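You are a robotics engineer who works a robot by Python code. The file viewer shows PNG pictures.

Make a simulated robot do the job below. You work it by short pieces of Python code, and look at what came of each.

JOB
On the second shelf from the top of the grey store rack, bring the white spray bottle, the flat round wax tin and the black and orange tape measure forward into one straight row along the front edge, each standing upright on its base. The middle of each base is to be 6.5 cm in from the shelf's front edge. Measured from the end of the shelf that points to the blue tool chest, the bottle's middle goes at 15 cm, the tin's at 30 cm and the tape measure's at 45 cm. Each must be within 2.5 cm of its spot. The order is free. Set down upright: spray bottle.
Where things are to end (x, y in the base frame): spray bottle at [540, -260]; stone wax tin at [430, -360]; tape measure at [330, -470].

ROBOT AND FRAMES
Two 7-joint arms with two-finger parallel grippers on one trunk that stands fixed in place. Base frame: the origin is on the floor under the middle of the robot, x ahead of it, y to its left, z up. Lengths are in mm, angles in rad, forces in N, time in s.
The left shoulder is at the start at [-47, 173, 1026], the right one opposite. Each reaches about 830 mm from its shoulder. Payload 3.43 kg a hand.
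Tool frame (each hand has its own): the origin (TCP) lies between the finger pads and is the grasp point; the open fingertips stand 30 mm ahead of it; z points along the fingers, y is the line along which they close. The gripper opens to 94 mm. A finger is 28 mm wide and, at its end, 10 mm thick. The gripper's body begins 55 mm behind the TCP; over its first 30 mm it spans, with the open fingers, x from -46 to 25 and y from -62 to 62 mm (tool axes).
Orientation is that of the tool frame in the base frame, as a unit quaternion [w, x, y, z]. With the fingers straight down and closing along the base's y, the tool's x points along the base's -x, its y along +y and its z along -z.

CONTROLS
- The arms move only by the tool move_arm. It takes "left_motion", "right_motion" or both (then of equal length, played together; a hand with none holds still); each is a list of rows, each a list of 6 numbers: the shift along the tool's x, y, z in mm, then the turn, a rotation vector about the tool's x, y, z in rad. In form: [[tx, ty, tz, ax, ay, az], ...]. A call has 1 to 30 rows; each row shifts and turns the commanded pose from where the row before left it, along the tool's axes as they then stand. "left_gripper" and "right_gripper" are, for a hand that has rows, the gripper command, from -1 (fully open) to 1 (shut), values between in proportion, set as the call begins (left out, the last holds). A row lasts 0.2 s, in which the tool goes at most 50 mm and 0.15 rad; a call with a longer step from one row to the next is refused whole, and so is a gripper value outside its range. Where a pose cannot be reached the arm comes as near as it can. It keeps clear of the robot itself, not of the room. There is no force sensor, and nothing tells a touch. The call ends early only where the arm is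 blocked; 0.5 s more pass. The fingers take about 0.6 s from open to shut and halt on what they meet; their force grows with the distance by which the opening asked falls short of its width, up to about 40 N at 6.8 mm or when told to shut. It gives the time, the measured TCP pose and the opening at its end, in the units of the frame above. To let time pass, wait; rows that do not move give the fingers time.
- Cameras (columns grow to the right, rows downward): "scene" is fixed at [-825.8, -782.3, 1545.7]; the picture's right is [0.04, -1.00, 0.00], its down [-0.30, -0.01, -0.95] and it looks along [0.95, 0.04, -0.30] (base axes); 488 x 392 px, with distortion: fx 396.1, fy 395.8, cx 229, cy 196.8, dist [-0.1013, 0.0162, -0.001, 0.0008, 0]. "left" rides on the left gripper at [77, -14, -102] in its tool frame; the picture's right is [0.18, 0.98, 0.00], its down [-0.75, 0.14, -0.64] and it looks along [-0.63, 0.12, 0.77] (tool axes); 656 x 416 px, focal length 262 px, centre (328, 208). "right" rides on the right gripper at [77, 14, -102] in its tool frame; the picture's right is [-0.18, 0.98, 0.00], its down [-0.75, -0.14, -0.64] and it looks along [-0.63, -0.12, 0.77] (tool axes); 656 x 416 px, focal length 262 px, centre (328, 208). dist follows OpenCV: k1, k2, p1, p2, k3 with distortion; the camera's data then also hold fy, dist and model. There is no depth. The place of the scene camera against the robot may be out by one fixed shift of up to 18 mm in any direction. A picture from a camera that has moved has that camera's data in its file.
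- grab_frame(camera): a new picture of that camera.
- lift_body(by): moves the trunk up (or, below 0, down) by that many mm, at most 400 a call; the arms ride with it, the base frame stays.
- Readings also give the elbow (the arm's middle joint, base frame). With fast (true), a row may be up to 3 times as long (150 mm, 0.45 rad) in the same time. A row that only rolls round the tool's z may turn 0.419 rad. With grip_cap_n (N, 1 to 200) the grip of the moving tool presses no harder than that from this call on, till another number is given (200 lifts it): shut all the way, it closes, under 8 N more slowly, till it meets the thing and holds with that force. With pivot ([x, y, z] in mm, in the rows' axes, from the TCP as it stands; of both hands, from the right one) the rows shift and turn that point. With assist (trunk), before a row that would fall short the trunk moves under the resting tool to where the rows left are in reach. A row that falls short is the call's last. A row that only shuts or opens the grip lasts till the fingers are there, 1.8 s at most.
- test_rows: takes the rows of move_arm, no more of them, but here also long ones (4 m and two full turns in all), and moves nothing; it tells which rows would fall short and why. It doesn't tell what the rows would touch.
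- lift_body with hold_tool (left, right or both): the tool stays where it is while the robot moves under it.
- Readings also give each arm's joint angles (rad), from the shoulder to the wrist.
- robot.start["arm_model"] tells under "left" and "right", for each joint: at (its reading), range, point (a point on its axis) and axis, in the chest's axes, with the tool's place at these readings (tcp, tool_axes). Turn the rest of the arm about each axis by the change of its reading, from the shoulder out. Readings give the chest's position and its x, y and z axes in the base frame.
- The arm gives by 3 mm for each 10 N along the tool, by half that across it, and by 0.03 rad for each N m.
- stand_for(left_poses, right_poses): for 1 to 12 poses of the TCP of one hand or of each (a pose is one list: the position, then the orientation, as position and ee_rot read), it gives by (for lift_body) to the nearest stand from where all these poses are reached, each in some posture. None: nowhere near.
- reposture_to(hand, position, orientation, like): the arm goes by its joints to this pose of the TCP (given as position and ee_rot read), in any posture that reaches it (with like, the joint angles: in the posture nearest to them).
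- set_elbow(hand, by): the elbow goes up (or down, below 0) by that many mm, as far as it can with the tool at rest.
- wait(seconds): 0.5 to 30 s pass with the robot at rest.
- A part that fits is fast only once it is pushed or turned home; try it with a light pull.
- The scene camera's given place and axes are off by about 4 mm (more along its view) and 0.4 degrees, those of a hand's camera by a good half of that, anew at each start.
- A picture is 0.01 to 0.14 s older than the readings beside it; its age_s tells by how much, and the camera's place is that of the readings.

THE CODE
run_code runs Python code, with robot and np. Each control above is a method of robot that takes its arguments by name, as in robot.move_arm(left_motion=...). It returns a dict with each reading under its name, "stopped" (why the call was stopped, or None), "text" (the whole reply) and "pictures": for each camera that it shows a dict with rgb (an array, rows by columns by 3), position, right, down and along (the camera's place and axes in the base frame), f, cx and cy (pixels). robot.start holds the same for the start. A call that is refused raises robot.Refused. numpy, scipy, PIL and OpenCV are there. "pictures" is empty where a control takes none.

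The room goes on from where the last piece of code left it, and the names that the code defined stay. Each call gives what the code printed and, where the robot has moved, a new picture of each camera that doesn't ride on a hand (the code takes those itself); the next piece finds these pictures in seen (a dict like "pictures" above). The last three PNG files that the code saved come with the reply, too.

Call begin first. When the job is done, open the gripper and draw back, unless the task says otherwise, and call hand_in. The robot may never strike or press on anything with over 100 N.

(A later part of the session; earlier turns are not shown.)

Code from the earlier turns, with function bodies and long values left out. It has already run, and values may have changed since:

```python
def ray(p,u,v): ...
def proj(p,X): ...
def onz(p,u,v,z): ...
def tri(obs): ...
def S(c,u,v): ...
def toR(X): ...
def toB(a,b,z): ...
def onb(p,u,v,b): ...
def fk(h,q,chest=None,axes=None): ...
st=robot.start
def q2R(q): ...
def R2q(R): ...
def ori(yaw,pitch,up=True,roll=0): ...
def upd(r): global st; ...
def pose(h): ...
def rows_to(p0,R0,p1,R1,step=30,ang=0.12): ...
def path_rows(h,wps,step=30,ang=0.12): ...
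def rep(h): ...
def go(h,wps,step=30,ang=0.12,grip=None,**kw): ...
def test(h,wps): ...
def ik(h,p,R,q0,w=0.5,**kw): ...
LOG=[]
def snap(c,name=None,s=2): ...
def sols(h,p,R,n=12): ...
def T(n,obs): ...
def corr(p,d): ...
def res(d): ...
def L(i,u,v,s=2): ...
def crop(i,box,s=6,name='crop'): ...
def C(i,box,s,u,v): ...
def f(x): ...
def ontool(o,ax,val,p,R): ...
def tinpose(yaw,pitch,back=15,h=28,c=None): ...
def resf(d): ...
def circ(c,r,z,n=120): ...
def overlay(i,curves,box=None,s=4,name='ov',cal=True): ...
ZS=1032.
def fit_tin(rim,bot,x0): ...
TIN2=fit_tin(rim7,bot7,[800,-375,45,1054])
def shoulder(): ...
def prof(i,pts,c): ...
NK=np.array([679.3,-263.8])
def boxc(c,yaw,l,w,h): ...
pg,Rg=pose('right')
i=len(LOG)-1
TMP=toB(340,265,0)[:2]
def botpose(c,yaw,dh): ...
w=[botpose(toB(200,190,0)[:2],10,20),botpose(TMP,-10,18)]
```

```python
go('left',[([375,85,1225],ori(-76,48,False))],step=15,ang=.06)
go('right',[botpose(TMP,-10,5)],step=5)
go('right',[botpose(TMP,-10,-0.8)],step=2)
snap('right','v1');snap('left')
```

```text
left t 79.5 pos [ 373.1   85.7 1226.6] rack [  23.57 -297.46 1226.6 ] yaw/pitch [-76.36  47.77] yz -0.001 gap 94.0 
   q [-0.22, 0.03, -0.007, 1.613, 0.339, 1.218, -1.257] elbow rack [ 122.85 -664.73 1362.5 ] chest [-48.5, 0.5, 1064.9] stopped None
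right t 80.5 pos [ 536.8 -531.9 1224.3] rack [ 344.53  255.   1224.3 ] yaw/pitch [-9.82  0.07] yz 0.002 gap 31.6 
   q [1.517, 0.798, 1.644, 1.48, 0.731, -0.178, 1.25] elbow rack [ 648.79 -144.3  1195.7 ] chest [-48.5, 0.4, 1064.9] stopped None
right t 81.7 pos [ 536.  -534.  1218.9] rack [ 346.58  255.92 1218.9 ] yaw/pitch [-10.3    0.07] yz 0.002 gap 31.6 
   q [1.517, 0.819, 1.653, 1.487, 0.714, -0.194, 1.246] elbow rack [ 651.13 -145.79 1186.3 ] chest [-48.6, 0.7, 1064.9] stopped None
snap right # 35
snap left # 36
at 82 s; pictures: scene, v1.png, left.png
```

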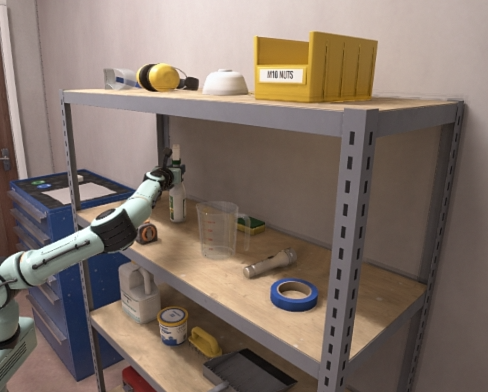

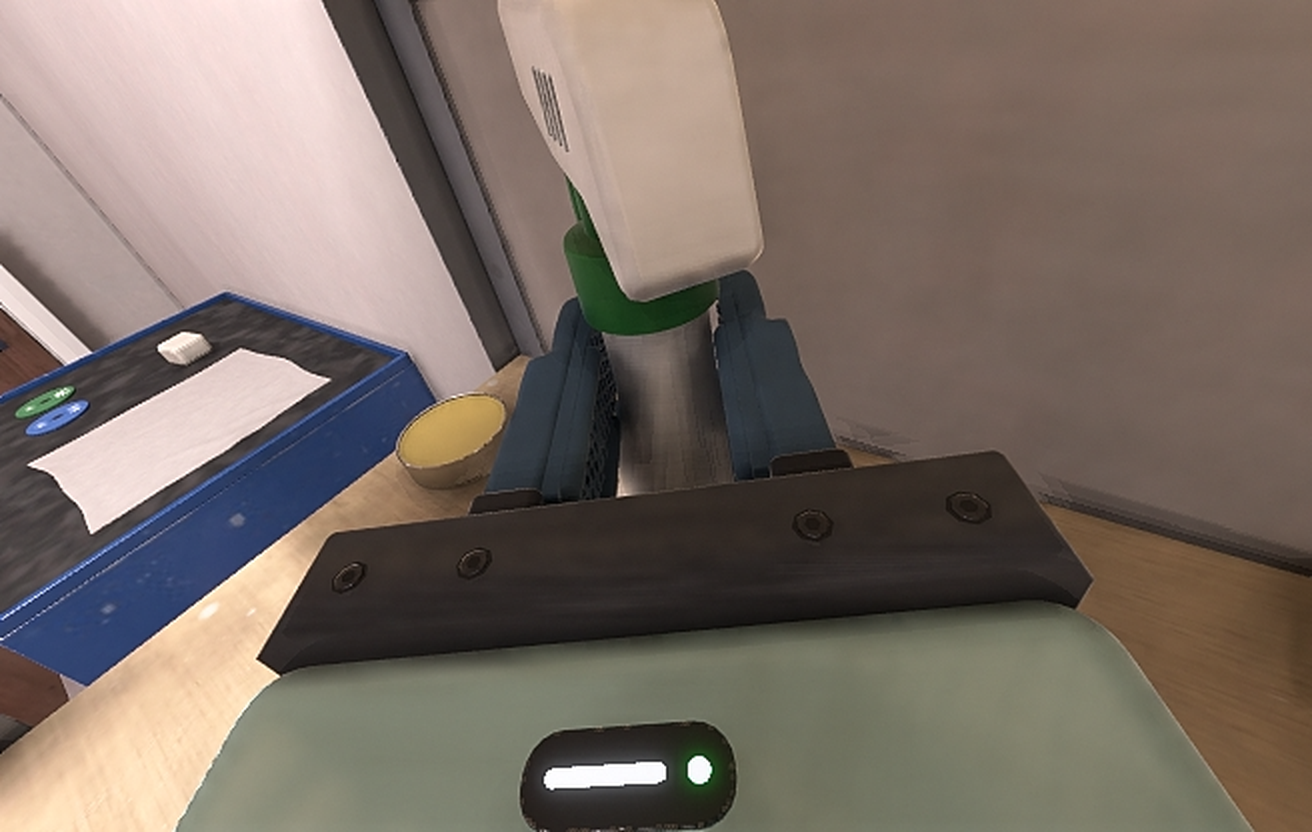

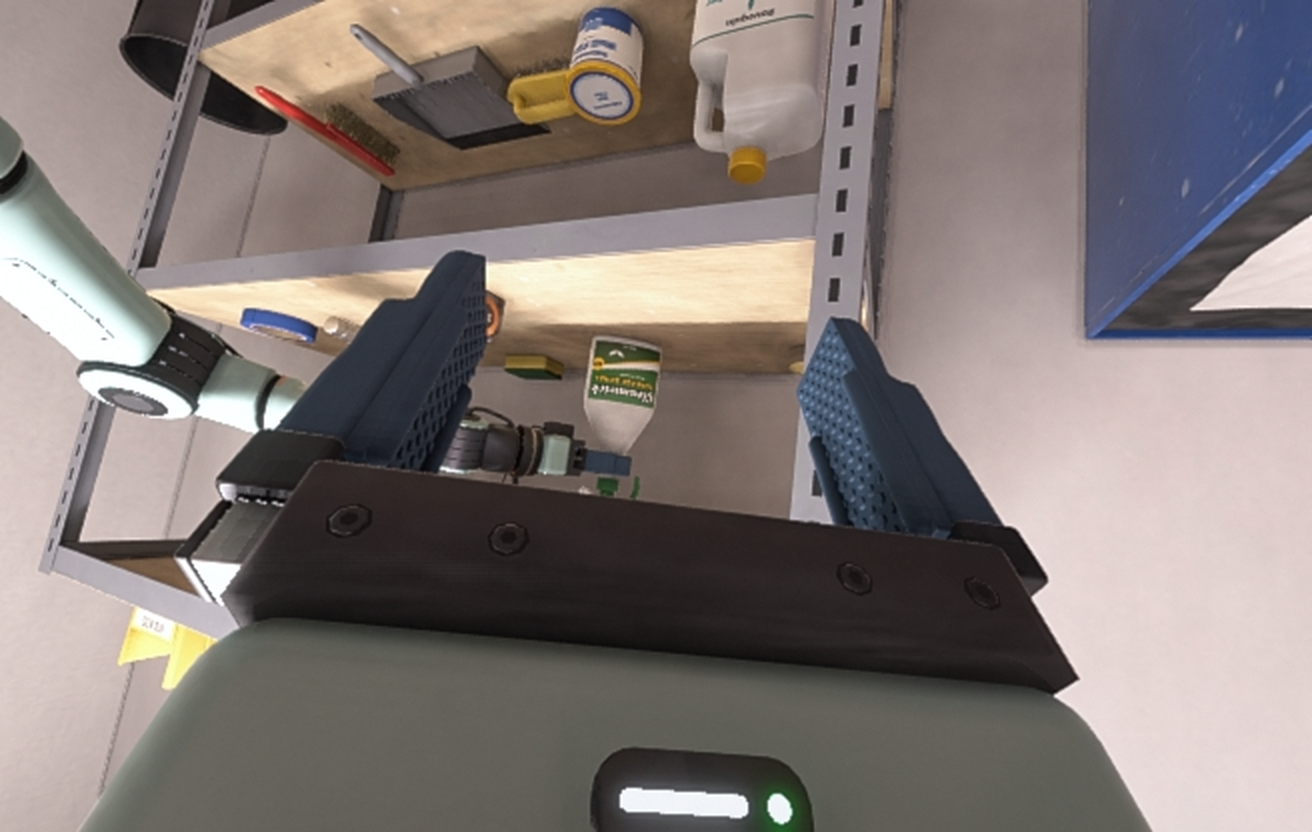

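```python
p,R=pose('right');go('right',[(p+[0,0,-0.7],None)])
pT,RT=pose('right')
upd(robot.move_arm(right_motion=[[0]*6],right_gripper=0.15));upd(robot.wait(seconds=0.5));upd(robot.move_arm(right_motion=[[0]*6],right_gripper=-1));rep('right');snap('right','v1')
p,R=pose('right')
go('right',[(p-R[:,2]*110+[0,0,8],None)],step=15);snap('right','v2')
```

```text
right t 82.2 pos [ 536.  -534.  1218.9] rack [ 346.58  255.92 1218.9 ] yaw/pitch [-10.14   0.07] yz 0.002 gap 31.6 
   q [1.515, 0.819, 1.653, 1.485, 0.714, -0.194, 1.246] elbow rack [ 651.13 -145.79 1186.3 ] chest [-48.7, 0.8, 1064.9] stopped None
right t 85.0 pos [ 536.6 -535.7 1216.3] rack [ 347.35  257.55 1216.3 ] yaw/pitch [-10.38   0.07] yz 0.003 gap 94.0 
   q [1.515, 0.827, 1.655, 1.487, 0.707, -0.195, 1.243] elbow rack [ 653.32 -144.87 1185.7 ] chest [-49.7, 0.1, 1064.6] stopped None
snap right # 37
right t 87.1 pos [ 428.4 -516.7 1224.5] rack [ 410.43  167.6  1224.5 ] yaw/pitch [-10.22   0.08] yz 0.000 gap 94.0 
   q [1.957, 0.878, 1.984, 1.873, 0.703, -0.255, 1.286] elbow rack [ 728.55 -218.13 1188.1 ] chest [-49.8, 0.1, 1064.6] stopped None
snap right # 38
at 87 s; pictures: scene, v1.png, v2.png
```

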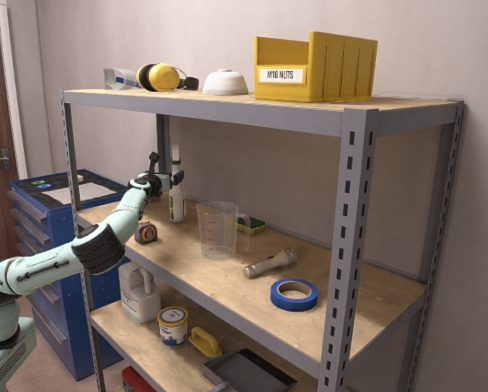

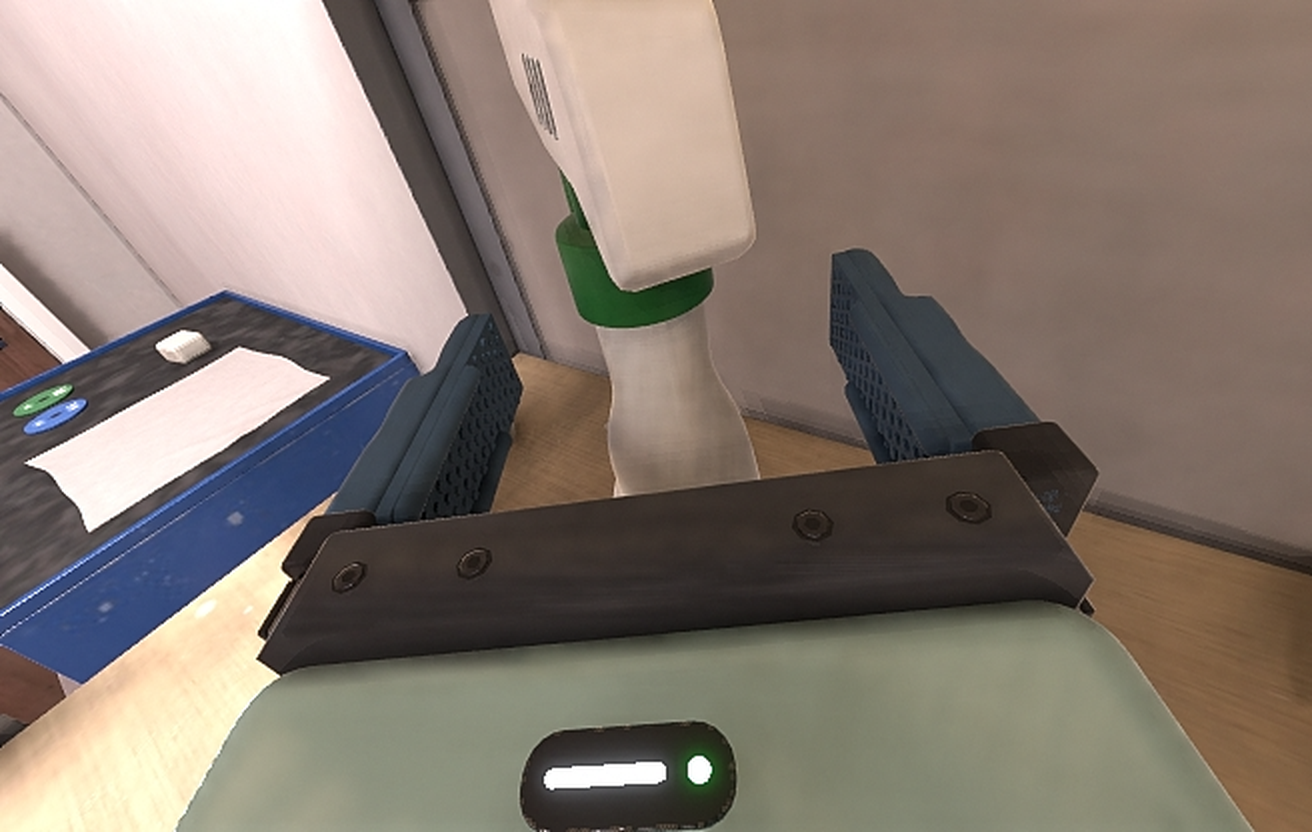

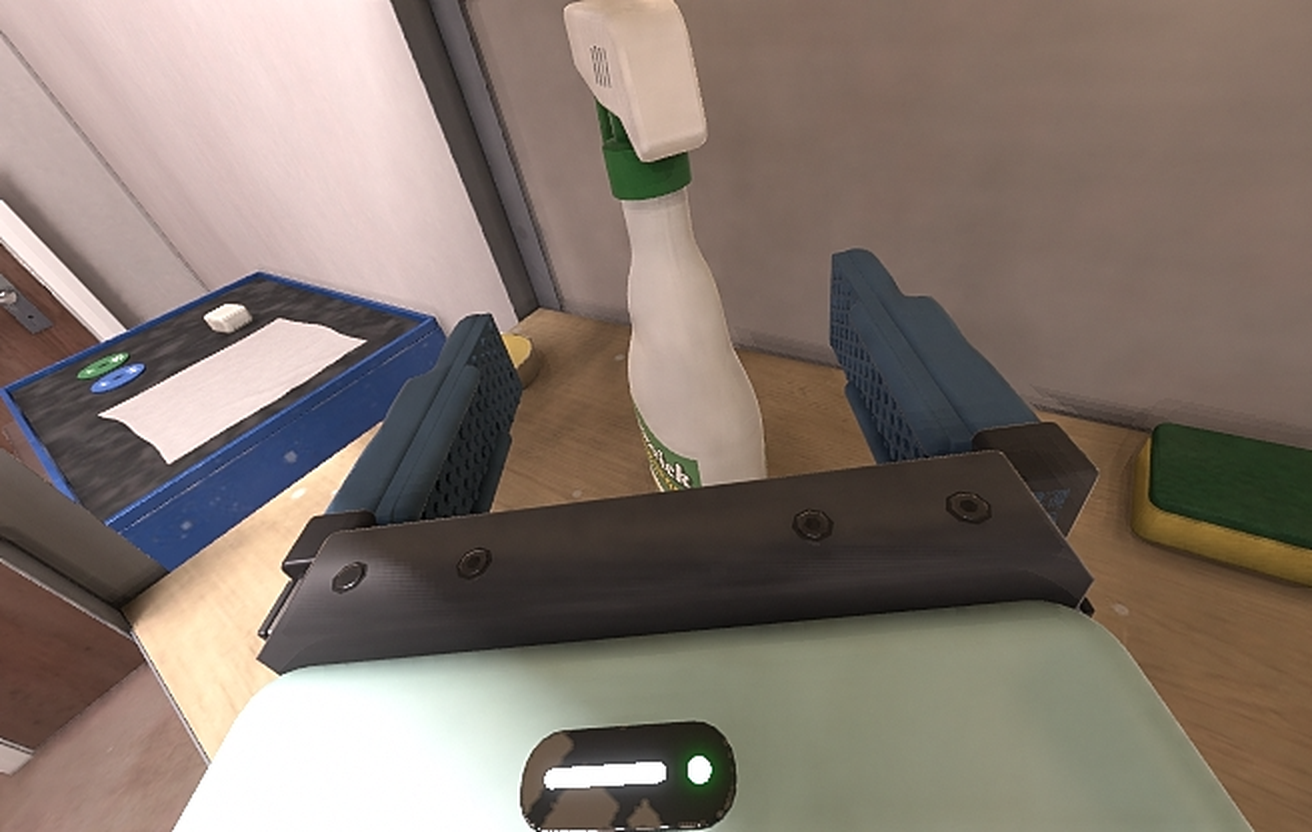

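```python
TC=TIN2[:2].copy()
w=[(toB(385,90,1225),ori(-12,5)),tinpose(-14,19,300,150,TC)]
go('right',w,step=20,ang=.06)
upd(robot.set_elbow(hand='right',by=250));rep('right')
snap('right')
```

```text
right t 90.5 pos [ 486.3 -303.  1182.4] rack [ 218.38   57.43 1182.4 ] yaw/pitch [-14.19  19.07] yz -0.006 gap 94.0 
   q [1.573, 0.379, 1.819, 2.072, 1.009, -0.733, 1.621] elbow rack [ 593.07 -206.39 1305.6 ] chest [-49.4, 0.0, 1064.6] stopped None
right t 91.8 pos [ 485.5 -303.1 1183. ] rack [ 219.01   56.94 1183.  ] yaw/pitch [-14.12  19.06] yz -0.004 gap 94.0 
   q [1.974, 0.11, 2.026, 2.068, 0.927, -0.483, 1.913] elbow rack [ 553.12 -263.03 1352.1 ] chest [-49.0, -0.1, 1063.1] stopped None
snap right # 39
at 92 s; pictures: scene, right.png
```

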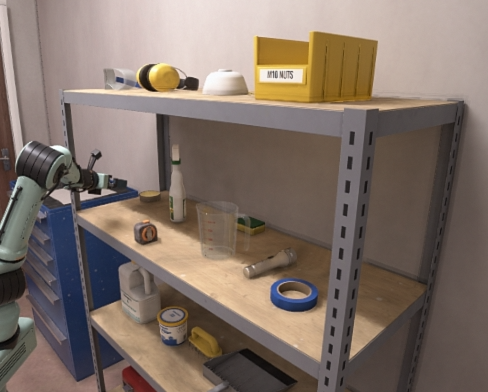

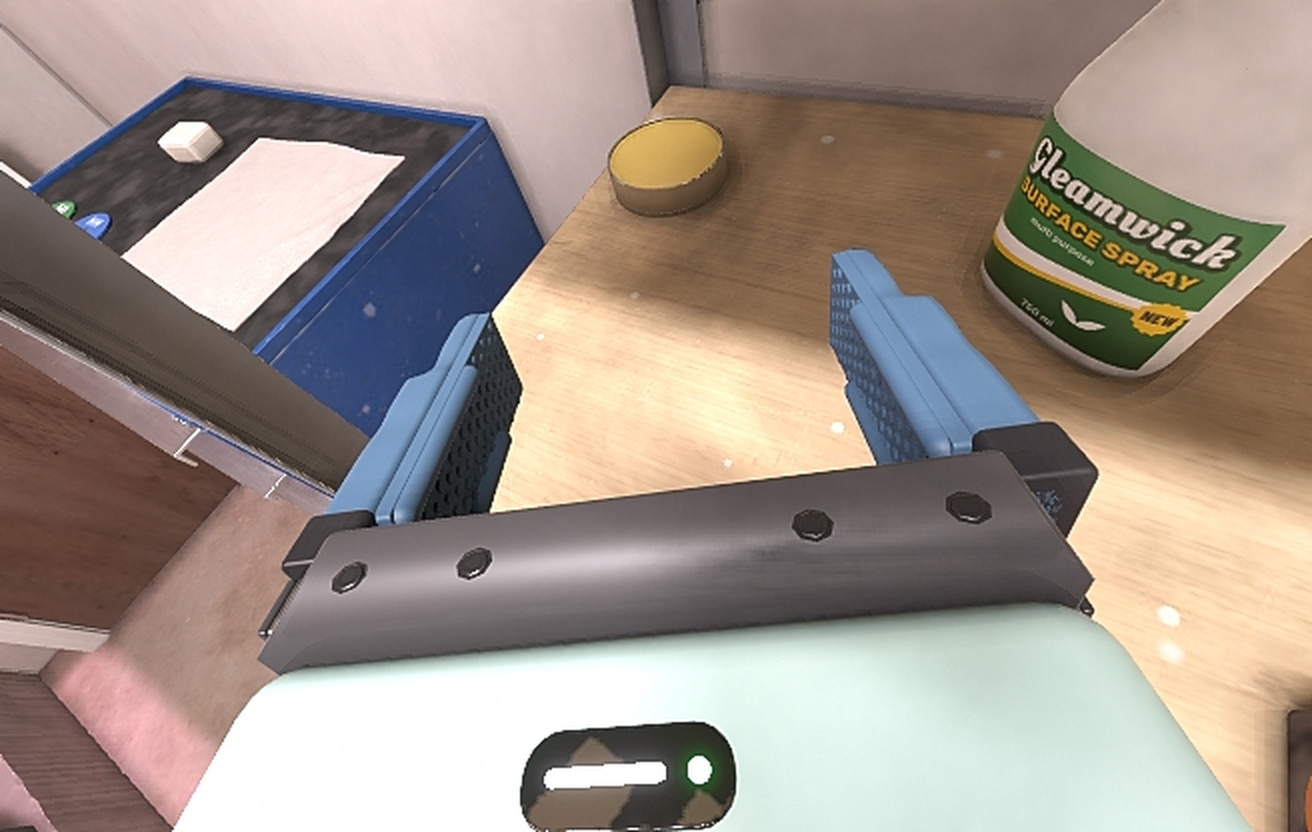

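```python
p,R=pose('right');q0=np.array(st['right_joint angles'])
q1,e=ik('right',p,R,[0.35,0.1,0.4,2.07,0.9,-0.5,1.9]);print(q1,e)
for s in np.linspace(0,1,5):
    t,Rr,pts,_=fk('right',q0+(q1-q0)*s);print(toR(t).round(),toR(pts[5]).round(),toR(pts[3]).round())
overlay(39,[circ(TIN2,TIN2[2],TIN2[3]),circ(TIN2,TIN2[2],ZS)],(290,40,380,120),10,'c1')
```

```text
[ 0.37 -0.05  0.34  2.07  0.82 -0.39  2.11] 0.0012507986645126775
[ 218.   58. 1183.] [ 318. -108. 1250.] [ 554. -264. 1351.]
[ 207.   56. 1162.] [ 308. -106. 1236.] [ 537. -260. 1353.]
[ 204.   55. 1158.] [ 304. -107. 1233.] [ 526. -266. 1357.]
[ 208.   55. 1167.] [ 307. -109. 1239.] [ 523. -277. 1362.]
[ 219.   57. 1183.] [ 319. -109. 1250.] [ 531. -287. 1365.]
at 92 s; pictures: c1.png
```

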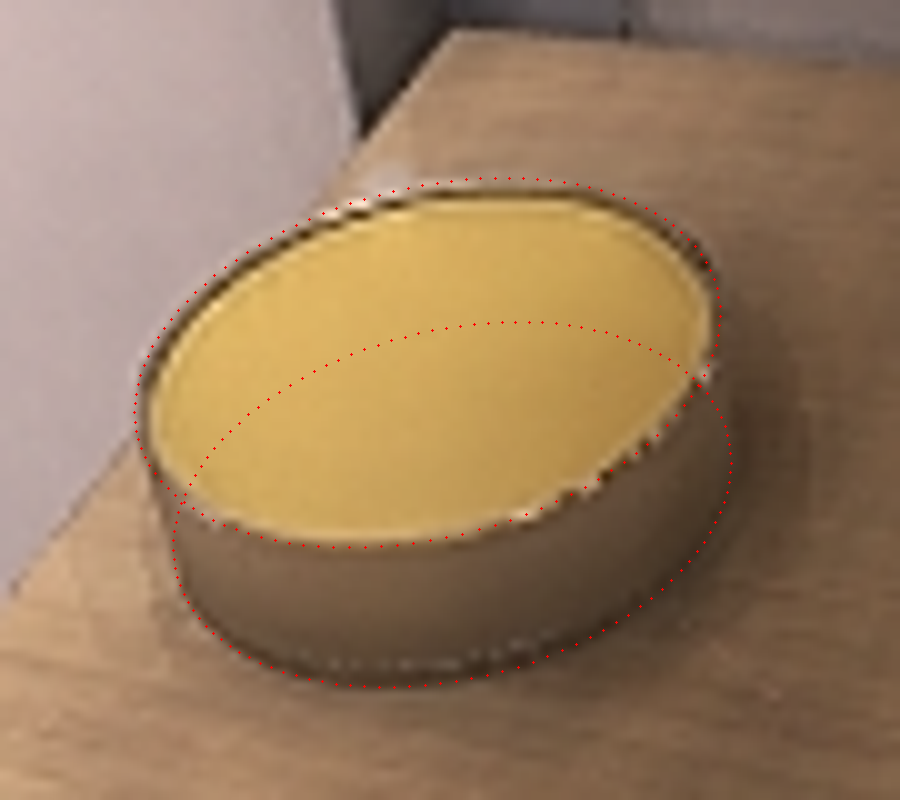

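```python
go('right',[tinpose(-14,19,370,180,TC)],step=20)
p,R=pose('right');q0=np.array(st['right_joint angles'])
q1,e=ik('right',p,R,[0.35,-0.2,0.35,2.2,0.9,-0.5,2.0]);print(q1,e)
dev=max(np.linalg.norm(fk('right',q0+(q1-q0)*s)[0]-p) for s in np.linspace(0,1,9));print('dev',dev)
if dev<70:
    upd(robot.reposture_to(hand='right',position=[float(v) for v in p],orientation=R2q(R),like=[float(v) for v in q1]));rep('right')
    go('right',[tinpose(-14,19,200,100,TC)],step=20)
    go('right',[tinpose(-14,19,120,60,TC)],step=15);snap('right');snap('left')
```

```text
right t 93.2 pos [ 416.5 -286.4 1212. ] rack [ 256.     -3.66 1212.  ] yaw/pitch [-14.19  18.75] yz 0.003 gap 94.0 
   q [1.888, 0.508, 2.304, 2.236, 1.168, -0.897, 1.478] elbow rack [ 645.19 -230.78 1290.8 ] chest [-48.9, -0.2, 1064.2] stopped None
[ 0.34 -0.3   0.33  2.24  0.99 -0.33  1.99] 0.000595858571102641
dev 135.10369285368643
at 93 s; pictures: scene
```

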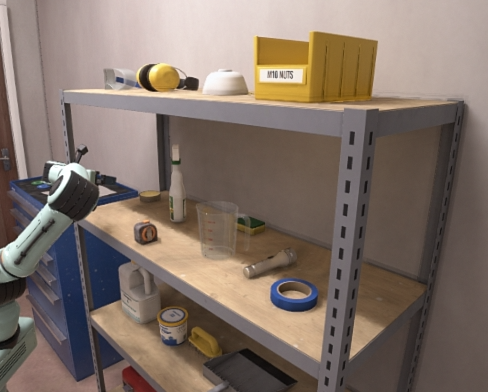

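```python
go('right',[tinpose(-14,19,290,150,TC)],step=20)
upd(robot.set_elbow(hand='right',by=200));rep('right')
go('right',[tinpose(-14,19,200,120,TC)],step=20)
upd(robot.set_elbow(hand='right',by=200));rep('right')
snap('right')
```

```text
right t 94.8 pos [ 498.4 -306.  1180.1] rack [ 211.94   68.11 1180.1 ] yaw/pitch [-13.85  18.83] yz 0.003 gap 94.0 
   q [1.501, 0.346, 1.714, 2.032, 0.99, -0.684, 1.644] elbow rack [ 582.82 -208.86 1310.4 ] chest [-49.3, -0.3, 1064.0] stopped None
right t 96.2 pos [ 498.1 -306.1 1180.2] rack [ 212.23   67.97 1180.2 ] yaw/pitch [-13.38  19.29] yz -0.005 gap 94.0 
   q [1.744, 0.054, 1.749, 2.032, 0.874, -0.424, 1.99] elbow rack [ 536.93 -266.77 1357.7 ] chest [-48.6, -0.4, 1064.6] stopped None
right t 98.3 pos [ 582.7 -329.7 1153. ] rack [ 169.09  144.48 1153.  ] yaw/pitch [-14.35  19.18] yz 0.002 gap 94.0 
   q [0.965, 0.501, 1.182, 1.73, 0.942, -0.654, 1.55] elbow rack [ 533.18 -149.04 1271.9 ] chest [-48.5, -0.3, 1064.6] stopped None
right t 100.9 pos [ 582.5 -330.  1153.1] rack [ 169.45  144.55 1153.1 ] yaw/pitch [-14.35  19.18] yz 0.002 gap 94.0 
   q [-0.126, 0.274, -0.265, 1.724, 0.656, -0.291, 2.281] elbow rack [ 455.19 -225.2  1338.9 ] chest [-49.4, -0.4, 1063.9] stopped None
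snap right # 40
at 101 s; pictures: scene, right.png
```

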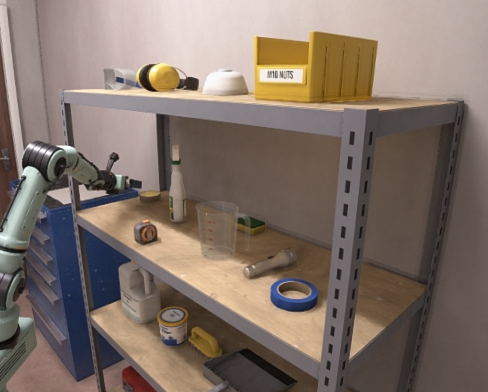

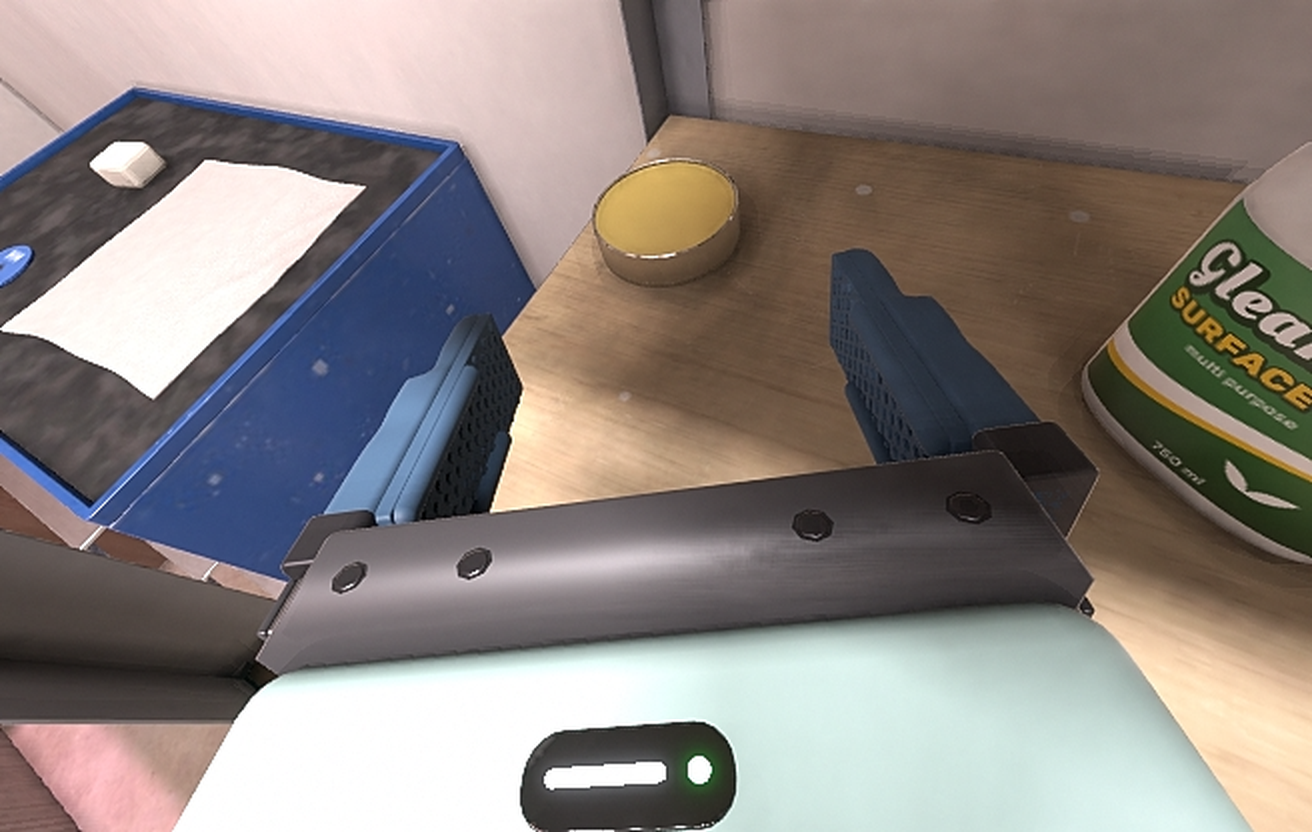

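```python
test('right',[tinpose(-14,19,100,50,TC),tinpose(-14,19,70,30,TC),tinpose(-14,19,14,28,TC)])
go('right',[tinpose(-14,19,100,55,TC)],step=12);snap('right');i=len(LOG)-1
overlay(i,[circ(TIN2,TIN2[2],TIN2[3]),circ(TIN2,TIN2[2],ZS)],(250,40,410,170),7,'c1')
```

```text
every row is in reach
right t 103.6 pos [ 681.3 -352.9 1088.3] rack [ 115.78  230.6  1088.3 ] yaw/pitch [-14.34  18.7 ] yz 0.001 gap 94.0 
   q [0.059, 0.642, -0.159, 1.297, 0.553, -0.216, 2.388] elbow rack [ 386.95 -155.69 1260.  ] chest [-49.3, -0.3, 1063.9] stopped None
snap right # 41
at 104 s; pictures: scene, right.png, c1.png
```

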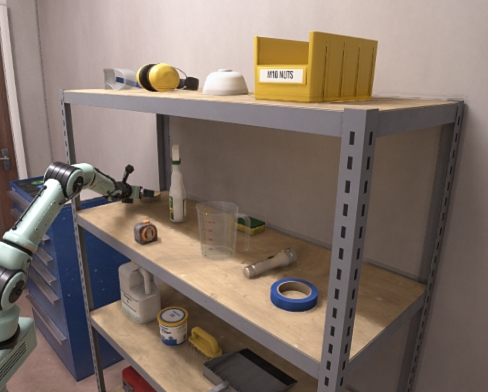

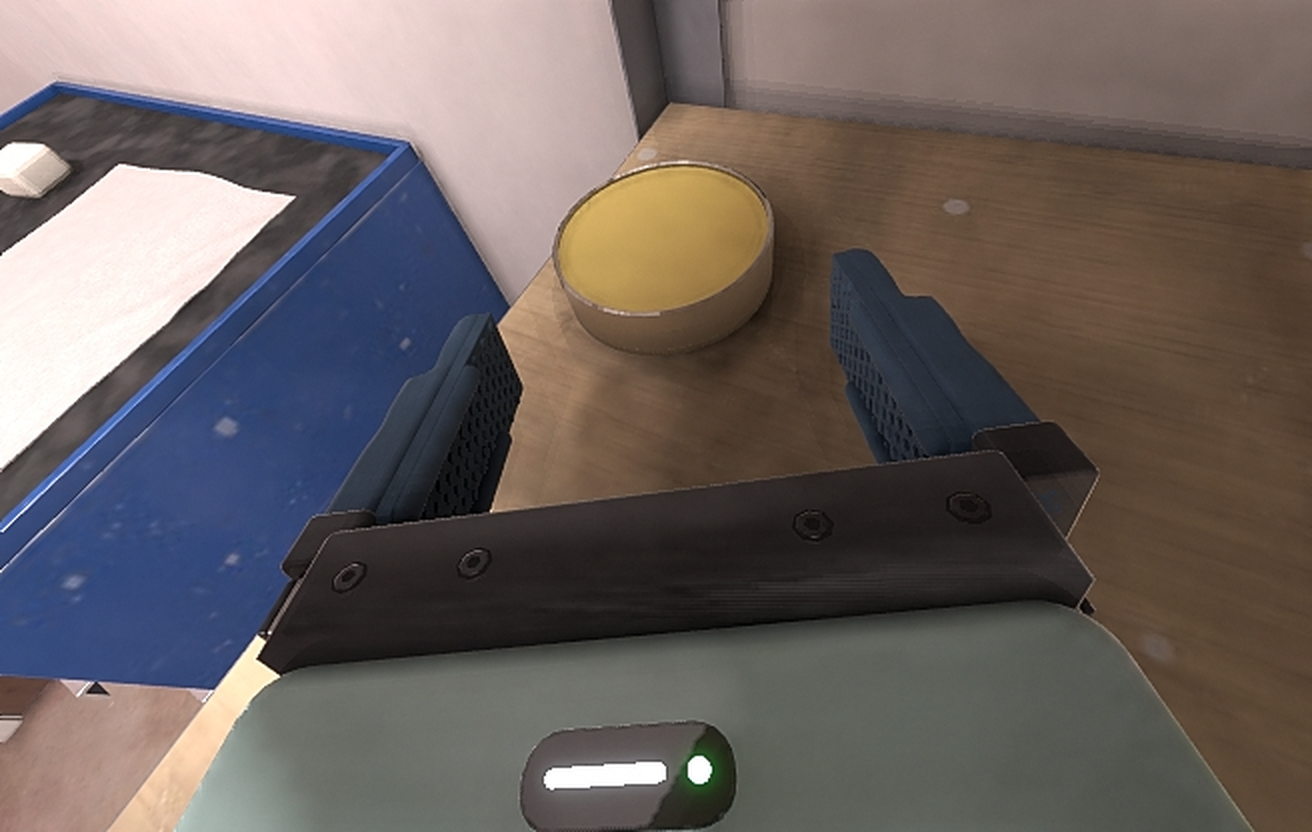

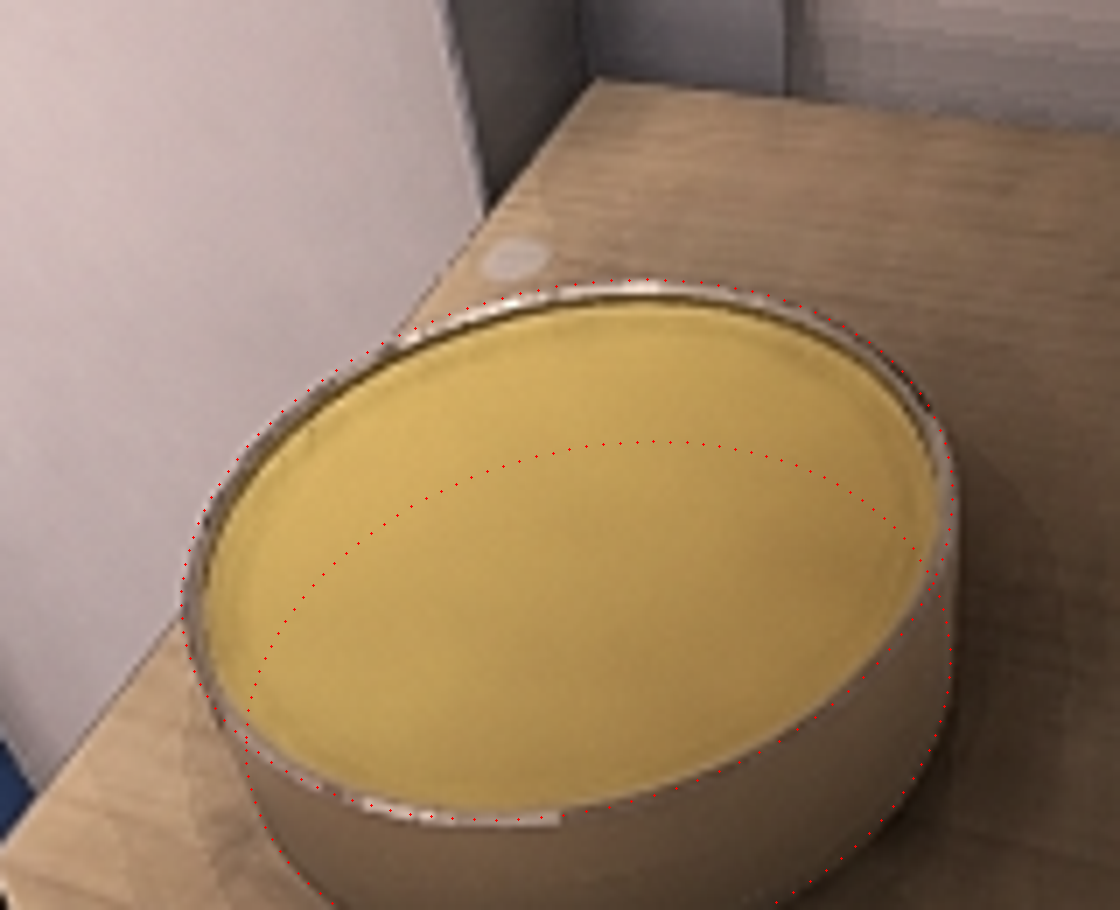

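```python
TC=TIN2[:2]+[-0.2,-0.3]
test('right',[tinpose(-14,19,15,54,TC),tinpose(-14,19,13,28,TC)])
go('right',[tinpose(-14,19,45,56,TC)],step=10)
go('right',[tinpose(-14,19,16,54,TC)],step=6);snap('right');i=len(LOG)-1
def tinrel():
    p,R=pose('right');d=np.r_[TC,p[2]]-p;f=R[:,2]*[1,1,0];f/=np.linalg.norm(f)
    print('tin ahead %.1f, along y %.1f, TCP h %.1f'%(d@f,(np.r_[TC,ZS+20]-p)@R[:,1],p[2]-ZS))
def fingers():
    p,R=pose('right');t=np.linspace(0,1,15)[:,None];g=st['right_finger_gap']/2;out=[]
    for s in(-1,1):
        out.append(p+(np.array([-14,s*g,30])+t*[28,0,0])@R.T);out.append(p+(np.array([-14,s*g,30])+t*[0,0,-40])@R.T)
    return out
tinrel()
overlay(i,[circ(TC,TIN2[2],TIN2[3])]+fingers(),(220,110,460,260),5,'c1')
```

```text
every row is in reach
right t 105.2 pos [ 733.2 -366.3 1087. ] rack [  88.55  276.78 1087.  ] yaw/pitch [-13.66  18.78] yz -0.001 gap 94.0 
   q [-0.023, 0.88, -0.447, 0.89, 0.744, 0.03, 2.41] elbow rack [ 336.18 -143.53 1209.3 ] chest [-49.3, -0.3, 1063.9] stopped None
right t 106.8 pos [ 761.8 -373.2 1086.4] rack [  73.21  301.88 1086.4 ] yaw/pitch [-13.69  19.51] yz 0.001 gap 94.0 
   q [0.003, 1.129, -0.824, 0.45, 0.784, 0.297, 2.759] elbow rack [ 312.07 -126.91 1142.7 ] chest [-49.4, -0.3, 1063.9] stopped None
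snap right # 42
tin ahead 15.9, along y 0.0, TCP h 54.4
at 107 s; pictures: scene, right.png, c1.png
```

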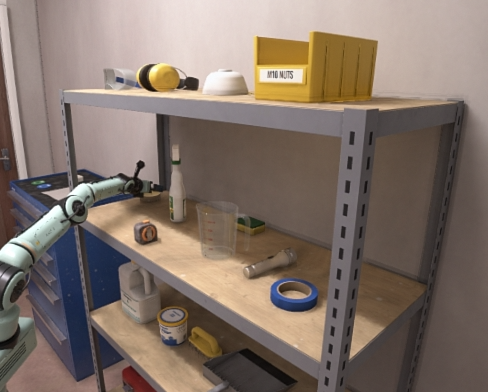

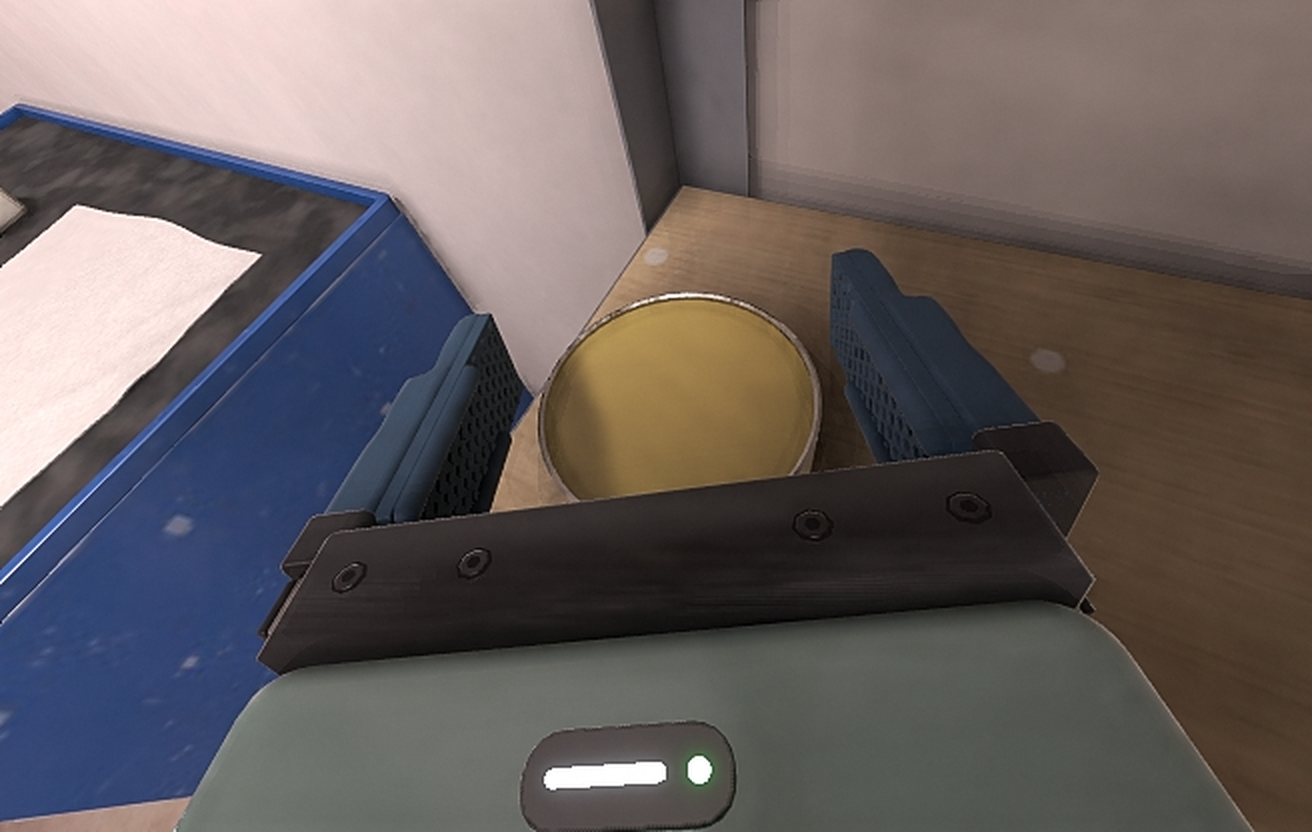

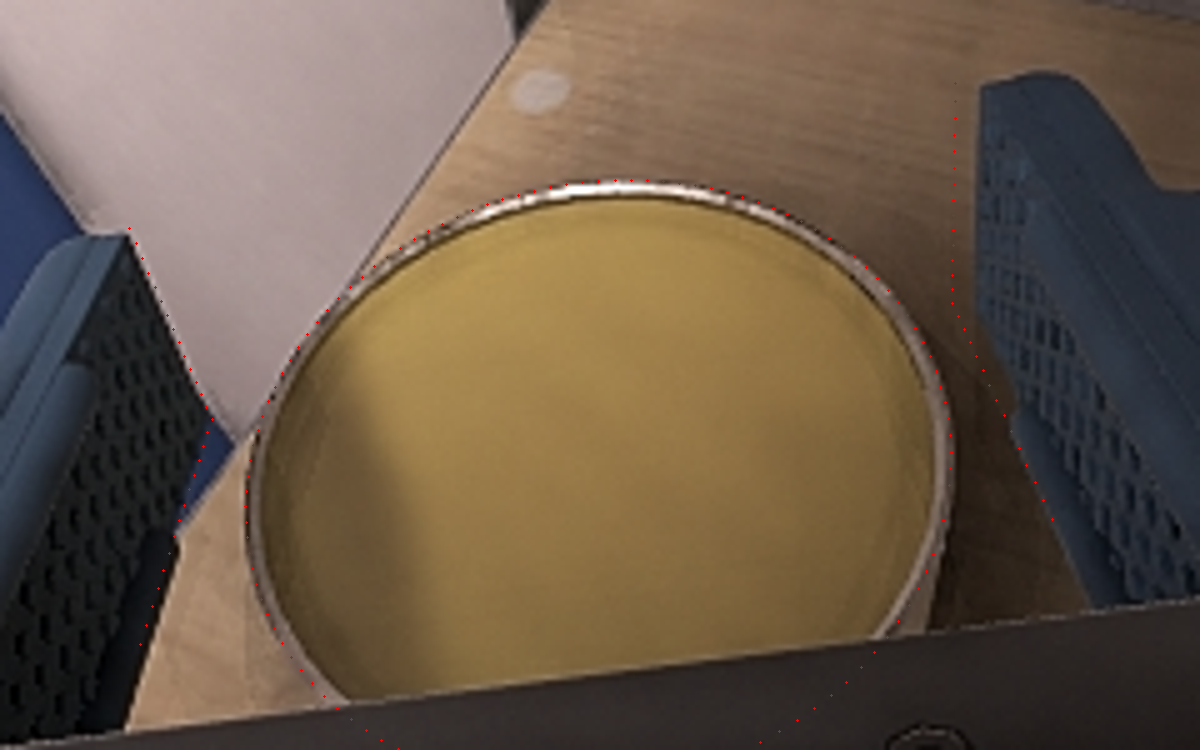

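```python
p,R=pose('right');off=-1.0*R[:2,1]
go('right',[tinpose(-14,19,14,42,TC+off)],step=4);tinrel();snap('right');i=len(LOG)-1
overlay(i,[circ(TC,TIN2[2],TIN2[3])],(220,110,460,260),5,'c1')
```

```text
right t 107.9 pos [ 763.7 -372.2 1075.1] rack [  71.16  302.52 1075.1 ] yaw/pitch [-14.32  18.88] yz -0.002 gap 94.0 
   q [0.003, 1.148, -0.819, 0.457, 0.789, 0.258, 2.759] elbow rack [ 311.57 -128.25 1132.2 ] chest [-49.4, -0.3, 1063.9] stopped None
tin ahead 14.3, along y 1.4, TCP h 43.1
snap right # 43
at 108 s; pictures: scene, right.png, c1.png
```

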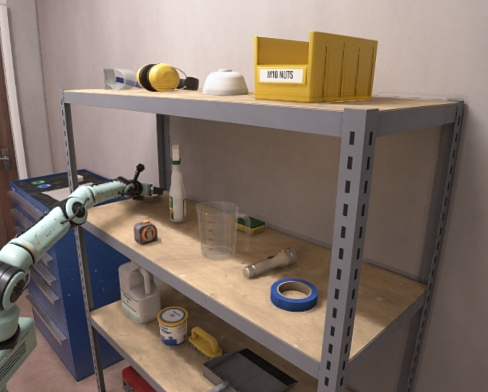

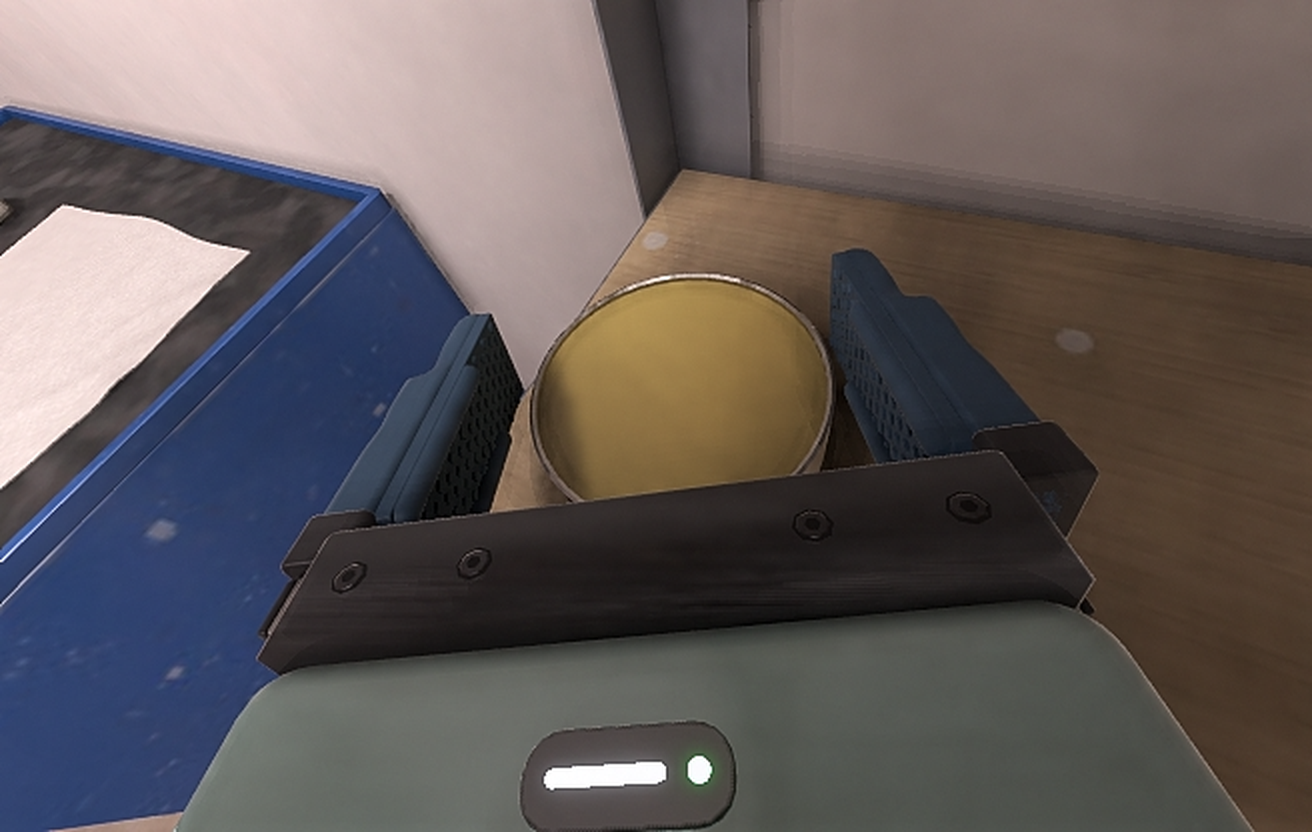

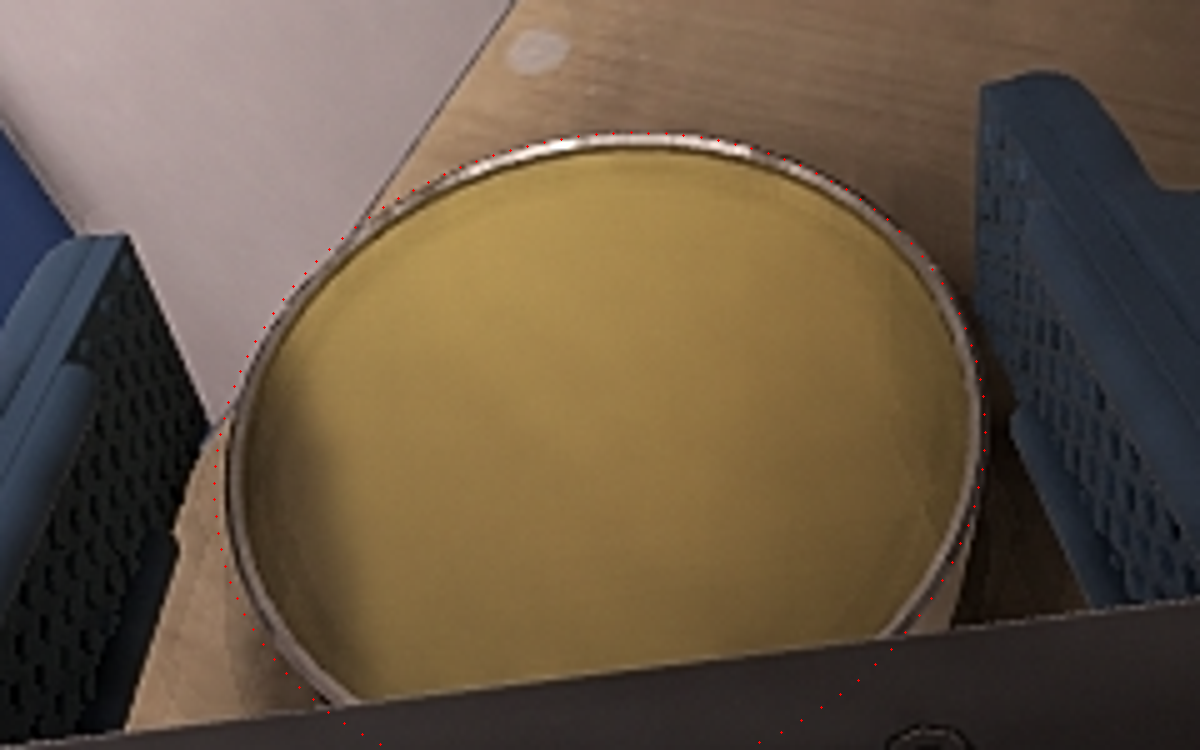

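```python
p,R=pose('right');off=-0.8*R[:2,1]
go('right',[tinpose(-14.1,19,12.5,29,TC+off)],step=3);tinrel();snap('right');i=len(LOG)-1
overlay(i,[circ(TC,TIN2[2],TIN2[3])],(220,110,460,260),5,'c1');snap('left')
```

```text
right t 109.5 pos [ 765.5 -372.4 1059.7] rack [  70.03  303.93 1059.7 ] yaw/pitch [-14.39  18.89] yz -0.003 gap 94.0 
   q [0.021, 1.175, -0.803, 0.443, 0.796, 0.241, 2.749] elbow rack [ 307.33 -123.3  1124.2 ] chest [-49.4, -0.3, 1063.9] stopped None
tin ahead 12.5, along y 1.6, TCP h 27.7
snap right # 44
snap left # 45
at 110 s; pictures: scene, right.png, c1.png, left.png
```

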